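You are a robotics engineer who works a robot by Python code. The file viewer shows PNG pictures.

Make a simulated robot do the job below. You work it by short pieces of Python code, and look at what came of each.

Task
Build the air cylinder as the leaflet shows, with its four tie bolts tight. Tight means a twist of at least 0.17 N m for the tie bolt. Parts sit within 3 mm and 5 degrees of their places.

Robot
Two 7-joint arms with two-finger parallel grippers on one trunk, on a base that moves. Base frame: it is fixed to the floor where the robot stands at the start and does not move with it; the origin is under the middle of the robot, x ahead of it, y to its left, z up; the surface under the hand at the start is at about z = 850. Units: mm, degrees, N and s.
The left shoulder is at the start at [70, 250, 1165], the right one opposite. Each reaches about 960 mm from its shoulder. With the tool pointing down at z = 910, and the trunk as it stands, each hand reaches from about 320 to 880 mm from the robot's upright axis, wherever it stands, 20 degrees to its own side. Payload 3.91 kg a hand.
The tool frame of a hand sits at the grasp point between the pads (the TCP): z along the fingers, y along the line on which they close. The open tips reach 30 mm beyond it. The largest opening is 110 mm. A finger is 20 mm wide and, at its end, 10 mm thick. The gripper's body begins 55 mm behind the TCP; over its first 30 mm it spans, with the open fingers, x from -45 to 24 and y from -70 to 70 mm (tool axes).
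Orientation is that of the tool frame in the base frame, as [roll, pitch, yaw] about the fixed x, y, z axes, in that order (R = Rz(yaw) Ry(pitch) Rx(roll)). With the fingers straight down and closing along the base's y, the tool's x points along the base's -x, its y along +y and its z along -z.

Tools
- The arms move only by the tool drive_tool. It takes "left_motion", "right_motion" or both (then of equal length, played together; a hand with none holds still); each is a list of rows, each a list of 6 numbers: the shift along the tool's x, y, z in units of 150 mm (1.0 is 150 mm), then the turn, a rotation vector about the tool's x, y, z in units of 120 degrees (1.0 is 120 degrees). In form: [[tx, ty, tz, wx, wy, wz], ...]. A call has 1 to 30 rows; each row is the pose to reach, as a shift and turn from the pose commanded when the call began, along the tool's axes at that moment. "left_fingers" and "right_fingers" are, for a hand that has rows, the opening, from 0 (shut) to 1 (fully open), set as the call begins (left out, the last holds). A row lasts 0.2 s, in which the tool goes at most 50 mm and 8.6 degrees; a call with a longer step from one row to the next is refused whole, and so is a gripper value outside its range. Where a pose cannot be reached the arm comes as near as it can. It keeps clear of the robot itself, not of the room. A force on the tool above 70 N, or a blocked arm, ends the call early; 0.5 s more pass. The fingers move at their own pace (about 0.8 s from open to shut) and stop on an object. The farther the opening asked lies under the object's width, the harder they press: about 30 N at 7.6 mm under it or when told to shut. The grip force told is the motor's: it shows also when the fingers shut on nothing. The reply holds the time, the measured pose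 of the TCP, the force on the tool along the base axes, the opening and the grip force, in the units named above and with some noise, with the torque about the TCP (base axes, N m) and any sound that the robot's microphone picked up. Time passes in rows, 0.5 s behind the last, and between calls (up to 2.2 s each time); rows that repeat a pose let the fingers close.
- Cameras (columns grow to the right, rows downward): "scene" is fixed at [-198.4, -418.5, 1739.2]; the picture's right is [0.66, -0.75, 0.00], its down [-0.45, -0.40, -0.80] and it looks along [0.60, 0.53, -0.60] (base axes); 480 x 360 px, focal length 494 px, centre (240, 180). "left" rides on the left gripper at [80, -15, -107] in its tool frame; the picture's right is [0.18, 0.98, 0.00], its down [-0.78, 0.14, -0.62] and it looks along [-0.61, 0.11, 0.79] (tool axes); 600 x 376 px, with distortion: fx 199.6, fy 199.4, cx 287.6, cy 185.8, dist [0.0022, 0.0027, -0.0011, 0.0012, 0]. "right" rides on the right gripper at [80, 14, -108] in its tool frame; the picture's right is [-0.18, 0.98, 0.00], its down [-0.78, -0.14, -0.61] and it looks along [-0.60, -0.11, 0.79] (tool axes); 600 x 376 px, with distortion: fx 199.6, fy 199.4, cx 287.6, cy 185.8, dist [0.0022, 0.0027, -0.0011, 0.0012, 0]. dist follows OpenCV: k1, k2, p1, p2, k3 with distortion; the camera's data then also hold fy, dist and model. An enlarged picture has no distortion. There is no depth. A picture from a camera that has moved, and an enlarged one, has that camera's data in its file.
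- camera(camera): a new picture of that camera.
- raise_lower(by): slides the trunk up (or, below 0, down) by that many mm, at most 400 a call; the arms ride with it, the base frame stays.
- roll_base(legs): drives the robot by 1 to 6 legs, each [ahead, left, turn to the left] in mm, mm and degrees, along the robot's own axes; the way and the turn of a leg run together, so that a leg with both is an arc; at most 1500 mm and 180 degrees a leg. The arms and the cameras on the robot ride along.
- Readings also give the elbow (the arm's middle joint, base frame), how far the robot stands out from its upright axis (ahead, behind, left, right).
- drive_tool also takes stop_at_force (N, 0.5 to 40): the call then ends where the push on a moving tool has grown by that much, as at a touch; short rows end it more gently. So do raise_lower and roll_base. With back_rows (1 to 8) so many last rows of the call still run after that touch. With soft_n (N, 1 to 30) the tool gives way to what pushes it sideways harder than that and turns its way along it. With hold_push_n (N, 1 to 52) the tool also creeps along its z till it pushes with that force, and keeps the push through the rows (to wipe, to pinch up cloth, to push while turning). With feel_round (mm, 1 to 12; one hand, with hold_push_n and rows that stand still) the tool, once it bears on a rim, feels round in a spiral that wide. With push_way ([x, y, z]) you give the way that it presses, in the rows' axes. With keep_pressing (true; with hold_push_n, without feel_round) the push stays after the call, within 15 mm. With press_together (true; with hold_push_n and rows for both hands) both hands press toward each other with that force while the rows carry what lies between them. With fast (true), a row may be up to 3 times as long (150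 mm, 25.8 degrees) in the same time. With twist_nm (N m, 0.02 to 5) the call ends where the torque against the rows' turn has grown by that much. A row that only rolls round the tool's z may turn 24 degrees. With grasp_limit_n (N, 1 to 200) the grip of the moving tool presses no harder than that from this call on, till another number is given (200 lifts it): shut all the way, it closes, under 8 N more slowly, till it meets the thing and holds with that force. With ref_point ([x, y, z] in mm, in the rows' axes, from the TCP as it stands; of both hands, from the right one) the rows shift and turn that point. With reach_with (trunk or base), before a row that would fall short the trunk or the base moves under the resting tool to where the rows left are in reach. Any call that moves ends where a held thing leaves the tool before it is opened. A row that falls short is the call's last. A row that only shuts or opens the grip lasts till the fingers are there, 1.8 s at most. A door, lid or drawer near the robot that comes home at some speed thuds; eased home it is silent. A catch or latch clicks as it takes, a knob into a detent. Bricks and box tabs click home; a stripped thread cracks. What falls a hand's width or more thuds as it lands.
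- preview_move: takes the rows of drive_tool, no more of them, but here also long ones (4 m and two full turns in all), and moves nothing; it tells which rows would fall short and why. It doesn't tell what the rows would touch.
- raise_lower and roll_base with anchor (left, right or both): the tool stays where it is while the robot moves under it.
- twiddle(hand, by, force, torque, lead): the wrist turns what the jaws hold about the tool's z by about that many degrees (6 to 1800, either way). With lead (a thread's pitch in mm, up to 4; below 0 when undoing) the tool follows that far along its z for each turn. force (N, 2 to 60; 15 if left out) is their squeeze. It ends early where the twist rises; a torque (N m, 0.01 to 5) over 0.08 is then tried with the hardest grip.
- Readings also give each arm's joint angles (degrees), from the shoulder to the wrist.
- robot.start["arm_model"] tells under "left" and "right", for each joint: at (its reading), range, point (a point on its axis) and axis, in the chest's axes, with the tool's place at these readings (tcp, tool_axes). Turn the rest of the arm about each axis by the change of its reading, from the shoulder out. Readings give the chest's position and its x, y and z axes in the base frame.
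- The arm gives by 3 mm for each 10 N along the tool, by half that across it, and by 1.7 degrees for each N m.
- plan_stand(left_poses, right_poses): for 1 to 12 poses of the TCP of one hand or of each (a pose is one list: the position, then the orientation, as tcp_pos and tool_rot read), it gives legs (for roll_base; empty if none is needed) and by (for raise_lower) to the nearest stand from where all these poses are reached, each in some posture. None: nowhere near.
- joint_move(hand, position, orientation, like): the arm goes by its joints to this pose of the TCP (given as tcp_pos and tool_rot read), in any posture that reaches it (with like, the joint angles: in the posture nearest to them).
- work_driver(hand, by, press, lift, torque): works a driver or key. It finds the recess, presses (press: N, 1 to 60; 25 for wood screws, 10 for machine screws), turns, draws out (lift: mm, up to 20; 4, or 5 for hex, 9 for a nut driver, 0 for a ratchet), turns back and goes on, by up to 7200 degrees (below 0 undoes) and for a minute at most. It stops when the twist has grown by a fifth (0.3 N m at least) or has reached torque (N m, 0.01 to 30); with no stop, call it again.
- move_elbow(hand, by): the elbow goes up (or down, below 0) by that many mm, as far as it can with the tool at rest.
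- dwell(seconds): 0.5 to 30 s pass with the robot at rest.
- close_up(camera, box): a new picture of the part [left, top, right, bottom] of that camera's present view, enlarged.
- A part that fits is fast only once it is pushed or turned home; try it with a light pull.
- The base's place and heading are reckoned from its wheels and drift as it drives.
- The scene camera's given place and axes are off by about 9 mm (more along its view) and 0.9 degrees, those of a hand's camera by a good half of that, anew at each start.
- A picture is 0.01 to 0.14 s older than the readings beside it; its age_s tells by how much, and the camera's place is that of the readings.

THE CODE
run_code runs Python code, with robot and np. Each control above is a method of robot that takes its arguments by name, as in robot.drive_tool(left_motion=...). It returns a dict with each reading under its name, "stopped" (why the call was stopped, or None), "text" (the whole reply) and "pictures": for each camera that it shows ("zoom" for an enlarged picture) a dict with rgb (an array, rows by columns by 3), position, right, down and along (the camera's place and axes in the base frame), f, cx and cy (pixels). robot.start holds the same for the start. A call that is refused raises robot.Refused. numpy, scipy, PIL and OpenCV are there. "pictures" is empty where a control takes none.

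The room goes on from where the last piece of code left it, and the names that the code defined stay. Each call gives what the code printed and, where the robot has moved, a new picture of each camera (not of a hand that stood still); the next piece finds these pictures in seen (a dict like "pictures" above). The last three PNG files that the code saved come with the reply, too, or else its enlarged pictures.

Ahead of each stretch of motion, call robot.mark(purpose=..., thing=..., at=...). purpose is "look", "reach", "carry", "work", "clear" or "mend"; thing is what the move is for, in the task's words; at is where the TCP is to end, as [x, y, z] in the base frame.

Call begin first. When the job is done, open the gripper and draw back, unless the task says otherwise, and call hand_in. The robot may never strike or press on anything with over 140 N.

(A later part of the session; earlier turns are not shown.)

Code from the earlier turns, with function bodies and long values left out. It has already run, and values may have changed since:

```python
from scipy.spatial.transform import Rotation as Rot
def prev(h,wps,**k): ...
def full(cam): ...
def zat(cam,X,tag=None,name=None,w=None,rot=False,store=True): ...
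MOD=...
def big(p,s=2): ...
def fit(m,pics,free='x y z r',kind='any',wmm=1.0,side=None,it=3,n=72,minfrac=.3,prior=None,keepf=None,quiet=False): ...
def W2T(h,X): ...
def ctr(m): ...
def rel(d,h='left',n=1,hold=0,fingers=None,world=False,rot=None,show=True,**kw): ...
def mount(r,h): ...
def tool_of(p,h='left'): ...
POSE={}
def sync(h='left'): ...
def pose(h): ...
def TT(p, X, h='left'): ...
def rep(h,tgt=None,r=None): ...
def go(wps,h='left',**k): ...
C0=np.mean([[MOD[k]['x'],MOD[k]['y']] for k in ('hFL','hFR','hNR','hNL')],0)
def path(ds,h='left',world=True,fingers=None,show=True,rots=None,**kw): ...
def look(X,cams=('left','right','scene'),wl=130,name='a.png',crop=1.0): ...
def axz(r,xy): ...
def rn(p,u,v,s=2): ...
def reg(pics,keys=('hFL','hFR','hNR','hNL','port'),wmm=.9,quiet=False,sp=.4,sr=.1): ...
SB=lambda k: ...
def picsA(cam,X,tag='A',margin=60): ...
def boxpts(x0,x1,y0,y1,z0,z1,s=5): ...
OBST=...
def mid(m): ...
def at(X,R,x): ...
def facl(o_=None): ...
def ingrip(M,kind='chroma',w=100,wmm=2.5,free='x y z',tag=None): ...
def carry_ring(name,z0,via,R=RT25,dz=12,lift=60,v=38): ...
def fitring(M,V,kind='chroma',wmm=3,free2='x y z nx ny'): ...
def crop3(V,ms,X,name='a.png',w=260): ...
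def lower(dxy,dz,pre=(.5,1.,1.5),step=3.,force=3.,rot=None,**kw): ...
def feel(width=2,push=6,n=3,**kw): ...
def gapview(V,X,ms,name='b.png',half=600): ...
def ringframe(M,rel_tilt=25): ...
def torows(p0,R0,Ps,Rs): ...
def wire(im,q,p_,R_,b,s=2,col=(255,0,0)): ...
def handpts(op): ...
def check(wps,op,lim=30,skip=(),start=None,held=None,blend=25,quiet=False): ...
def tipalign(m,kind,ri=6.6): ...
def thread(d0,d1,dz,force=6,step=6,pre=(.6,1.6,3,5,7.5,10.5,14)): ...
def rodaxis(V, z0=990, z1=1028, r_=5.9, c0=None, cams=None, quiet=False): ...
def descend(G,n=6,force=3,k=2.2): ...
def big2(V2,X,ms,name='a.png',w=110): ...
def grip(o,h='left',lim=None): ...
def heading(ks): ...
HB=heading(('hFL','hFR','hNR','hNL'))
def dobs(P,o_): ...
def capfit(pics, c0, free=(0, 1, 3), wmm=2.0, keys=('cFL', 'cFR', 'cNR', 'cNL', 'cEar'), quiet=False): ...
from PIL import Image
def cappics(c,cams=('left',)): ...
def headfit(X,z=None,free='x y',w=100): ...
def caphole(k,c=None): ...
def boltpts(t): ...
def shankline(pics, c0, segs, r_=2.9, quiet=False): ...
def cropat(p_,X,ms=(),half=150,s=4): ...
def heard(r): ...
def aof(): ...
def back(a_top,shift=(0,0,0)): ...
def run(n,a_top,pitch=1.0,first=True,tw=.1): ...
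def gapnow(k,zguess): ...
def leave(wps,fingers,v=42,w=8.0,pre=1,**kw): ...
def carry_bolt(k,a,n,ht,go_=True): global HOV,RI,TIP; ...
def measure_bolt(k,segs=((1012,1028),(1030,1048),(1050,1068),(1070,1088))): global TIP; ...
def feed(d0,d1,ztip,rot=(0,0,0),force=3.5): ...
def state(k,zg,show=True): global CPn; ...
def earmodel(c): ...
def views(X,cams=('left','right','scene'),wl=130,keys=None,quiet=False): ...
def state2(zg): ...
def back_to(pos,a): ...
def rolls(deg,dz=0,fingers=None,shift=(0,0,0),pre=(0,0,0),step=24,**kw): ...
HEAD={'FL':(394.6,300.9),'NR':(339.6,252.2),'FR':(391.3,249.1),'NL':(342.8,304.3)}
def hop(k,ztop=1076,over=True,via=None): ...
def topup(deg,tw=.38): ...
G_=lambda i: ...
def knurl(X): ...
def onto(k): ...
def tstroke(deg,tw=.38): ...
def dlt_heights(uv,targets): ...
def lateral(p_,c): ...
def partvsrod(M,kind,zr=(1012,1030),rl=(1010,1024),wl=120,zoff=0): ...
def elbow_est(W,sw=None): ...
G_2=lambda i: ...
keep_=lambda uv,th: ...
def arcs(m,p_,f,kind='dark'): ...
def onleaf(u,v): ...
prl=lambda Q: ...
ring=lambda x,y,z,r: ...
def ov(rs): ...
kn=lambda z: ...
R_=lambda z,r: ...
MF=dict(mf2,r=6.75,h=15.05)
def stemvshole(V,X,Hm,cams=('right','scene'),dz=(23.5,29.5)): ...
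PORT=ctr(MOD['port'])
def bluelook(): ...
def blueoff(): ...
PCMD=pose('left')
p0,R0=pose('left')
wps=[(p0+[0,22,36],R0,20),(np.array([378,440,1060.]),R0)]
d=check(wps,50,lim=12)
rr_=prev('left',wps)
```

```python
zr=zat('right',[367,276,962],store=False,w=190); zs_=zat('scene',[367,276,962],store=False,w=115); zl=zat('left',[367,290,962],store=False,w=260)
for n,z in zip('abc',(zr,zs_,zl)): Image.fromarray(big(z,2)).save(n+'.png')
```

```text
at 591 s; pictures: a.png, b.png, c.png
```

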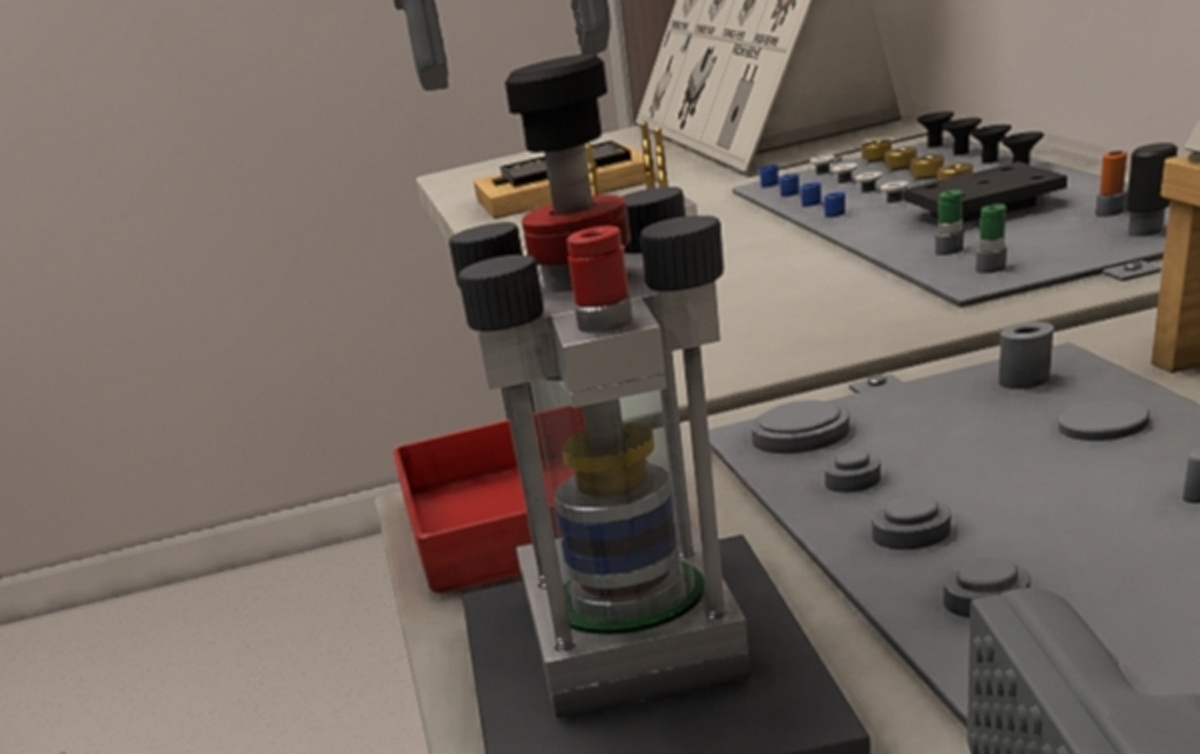

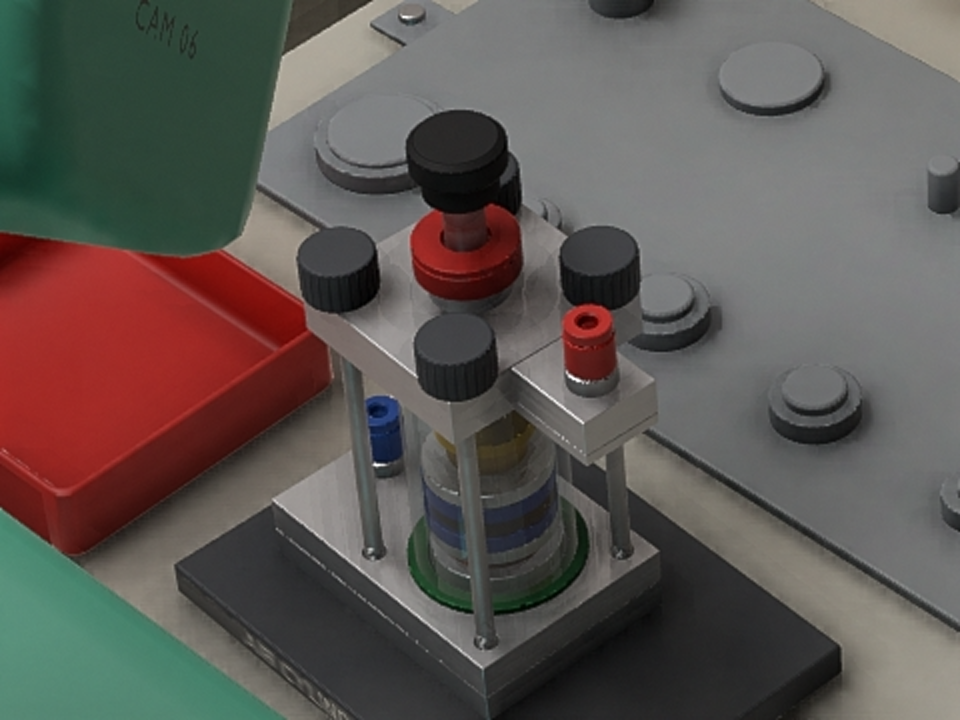

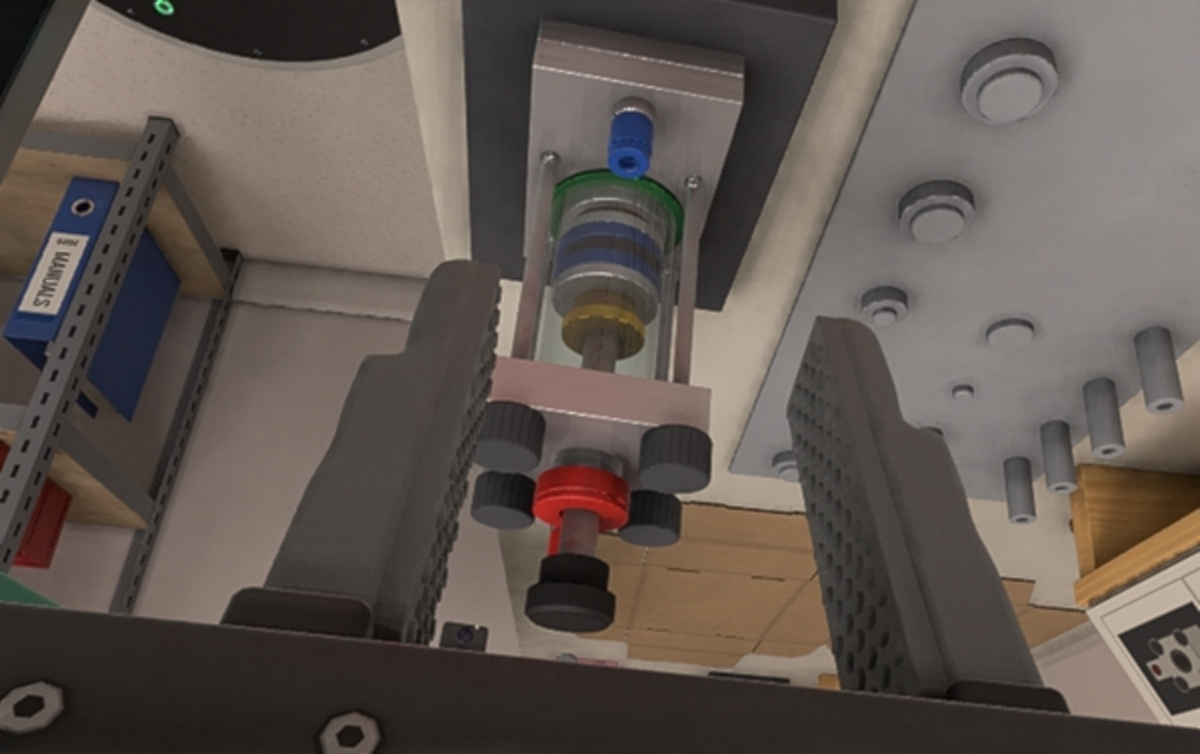

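```python
Rb=Rot.from_euler('z',HB,degrees=True).as_matrix()[:2,:2]
zs1=zat('scene',[362,223,1003],store=False); zr1=zat('right',[362,223,1003],store=False); zl1=zat('left',[370,330,900],store=False); zs2=zat('scene',[370,330,900],store=False)
m_,_=fit(dict(MF,x=362.2,y=223.1,z=1011.2),[zs1],'x y',kind='chroma',wmm=2); print('red fitting off',ctr(m_)[:2]-(C0+Rb@[0,-53.7]))
m_,_=fit(dict(MF,x=370.4,y=330.1,z=907.8),[zl1,zs2],'x y z',kind='chroma',wmm=2); print('blue fitting off',ctr(m_)-[*PORT[:2],907.6])
zs3=zat('scene',[367,276,1010],store=False)
for k in ('NR','FR','NL'):
    m_,_=fit(dict(x=HEAD[k][0],y=HEAD[k][1],z=1003.4,r=10.9,h=13.6,nx=0,ny=0),[zs3],'x y',kind='dark',wmm=1.5,quiet=True); print(k,ctr(m_)[:2]-ctr(MOD['h'+k])[:2])
s0=robot.start['pictures']['scene']['rgb']; s1=full('scene')['rgb']
Image.fromarray(np.hstack([s0,s1])).resize((1920,720),Image.BICUBIC).save('a.png')
```

```text
{'x': 361.88, 'y': 222.66, 'z': 1011.2, 'r': 6.75, 'h': 15.05, 'nx': 0, 'ny': 0} ['s:72:0.09']
red fitting off [-2.   -0.07]
{'x': 370.42, 'y': 330.75, 'z': 906.72, 'r': 6.75, 'h': 15.05, 'nx': 0, 'ny': 0} ['l:26:0.46', 's:49:0.13']
blue fitting off [-0.01  0.64 -0.88]
NR [-0.33  0.18]
FR [-0.64 -0.13]
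NL [-0.47  0.1 ]
at 591 s; pictures: a.png
```

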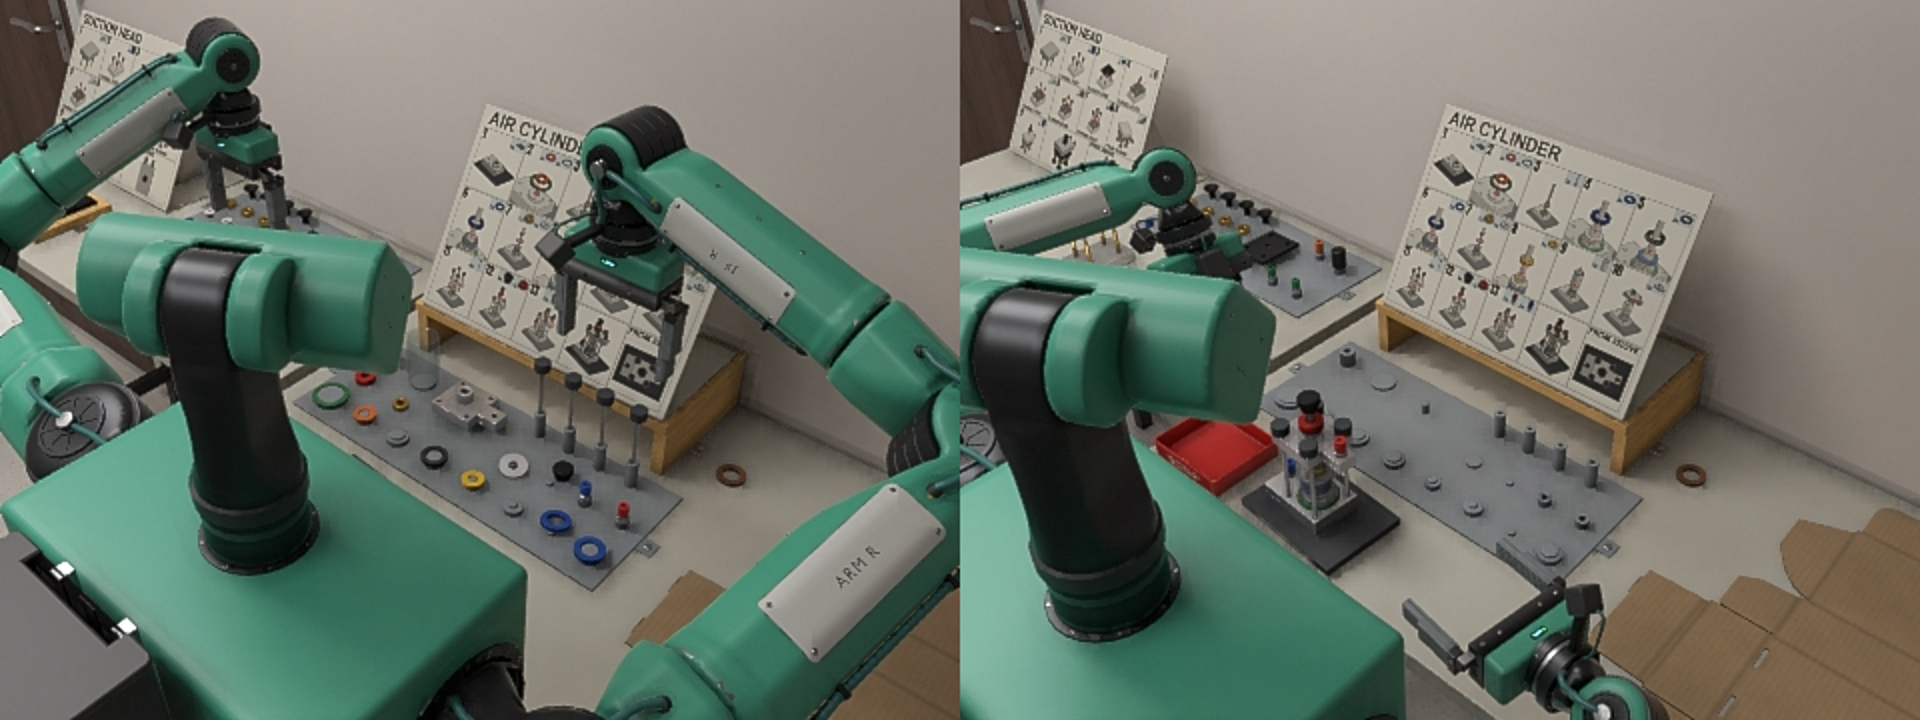

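Request:
hand_in()

```text
Handed in.
```

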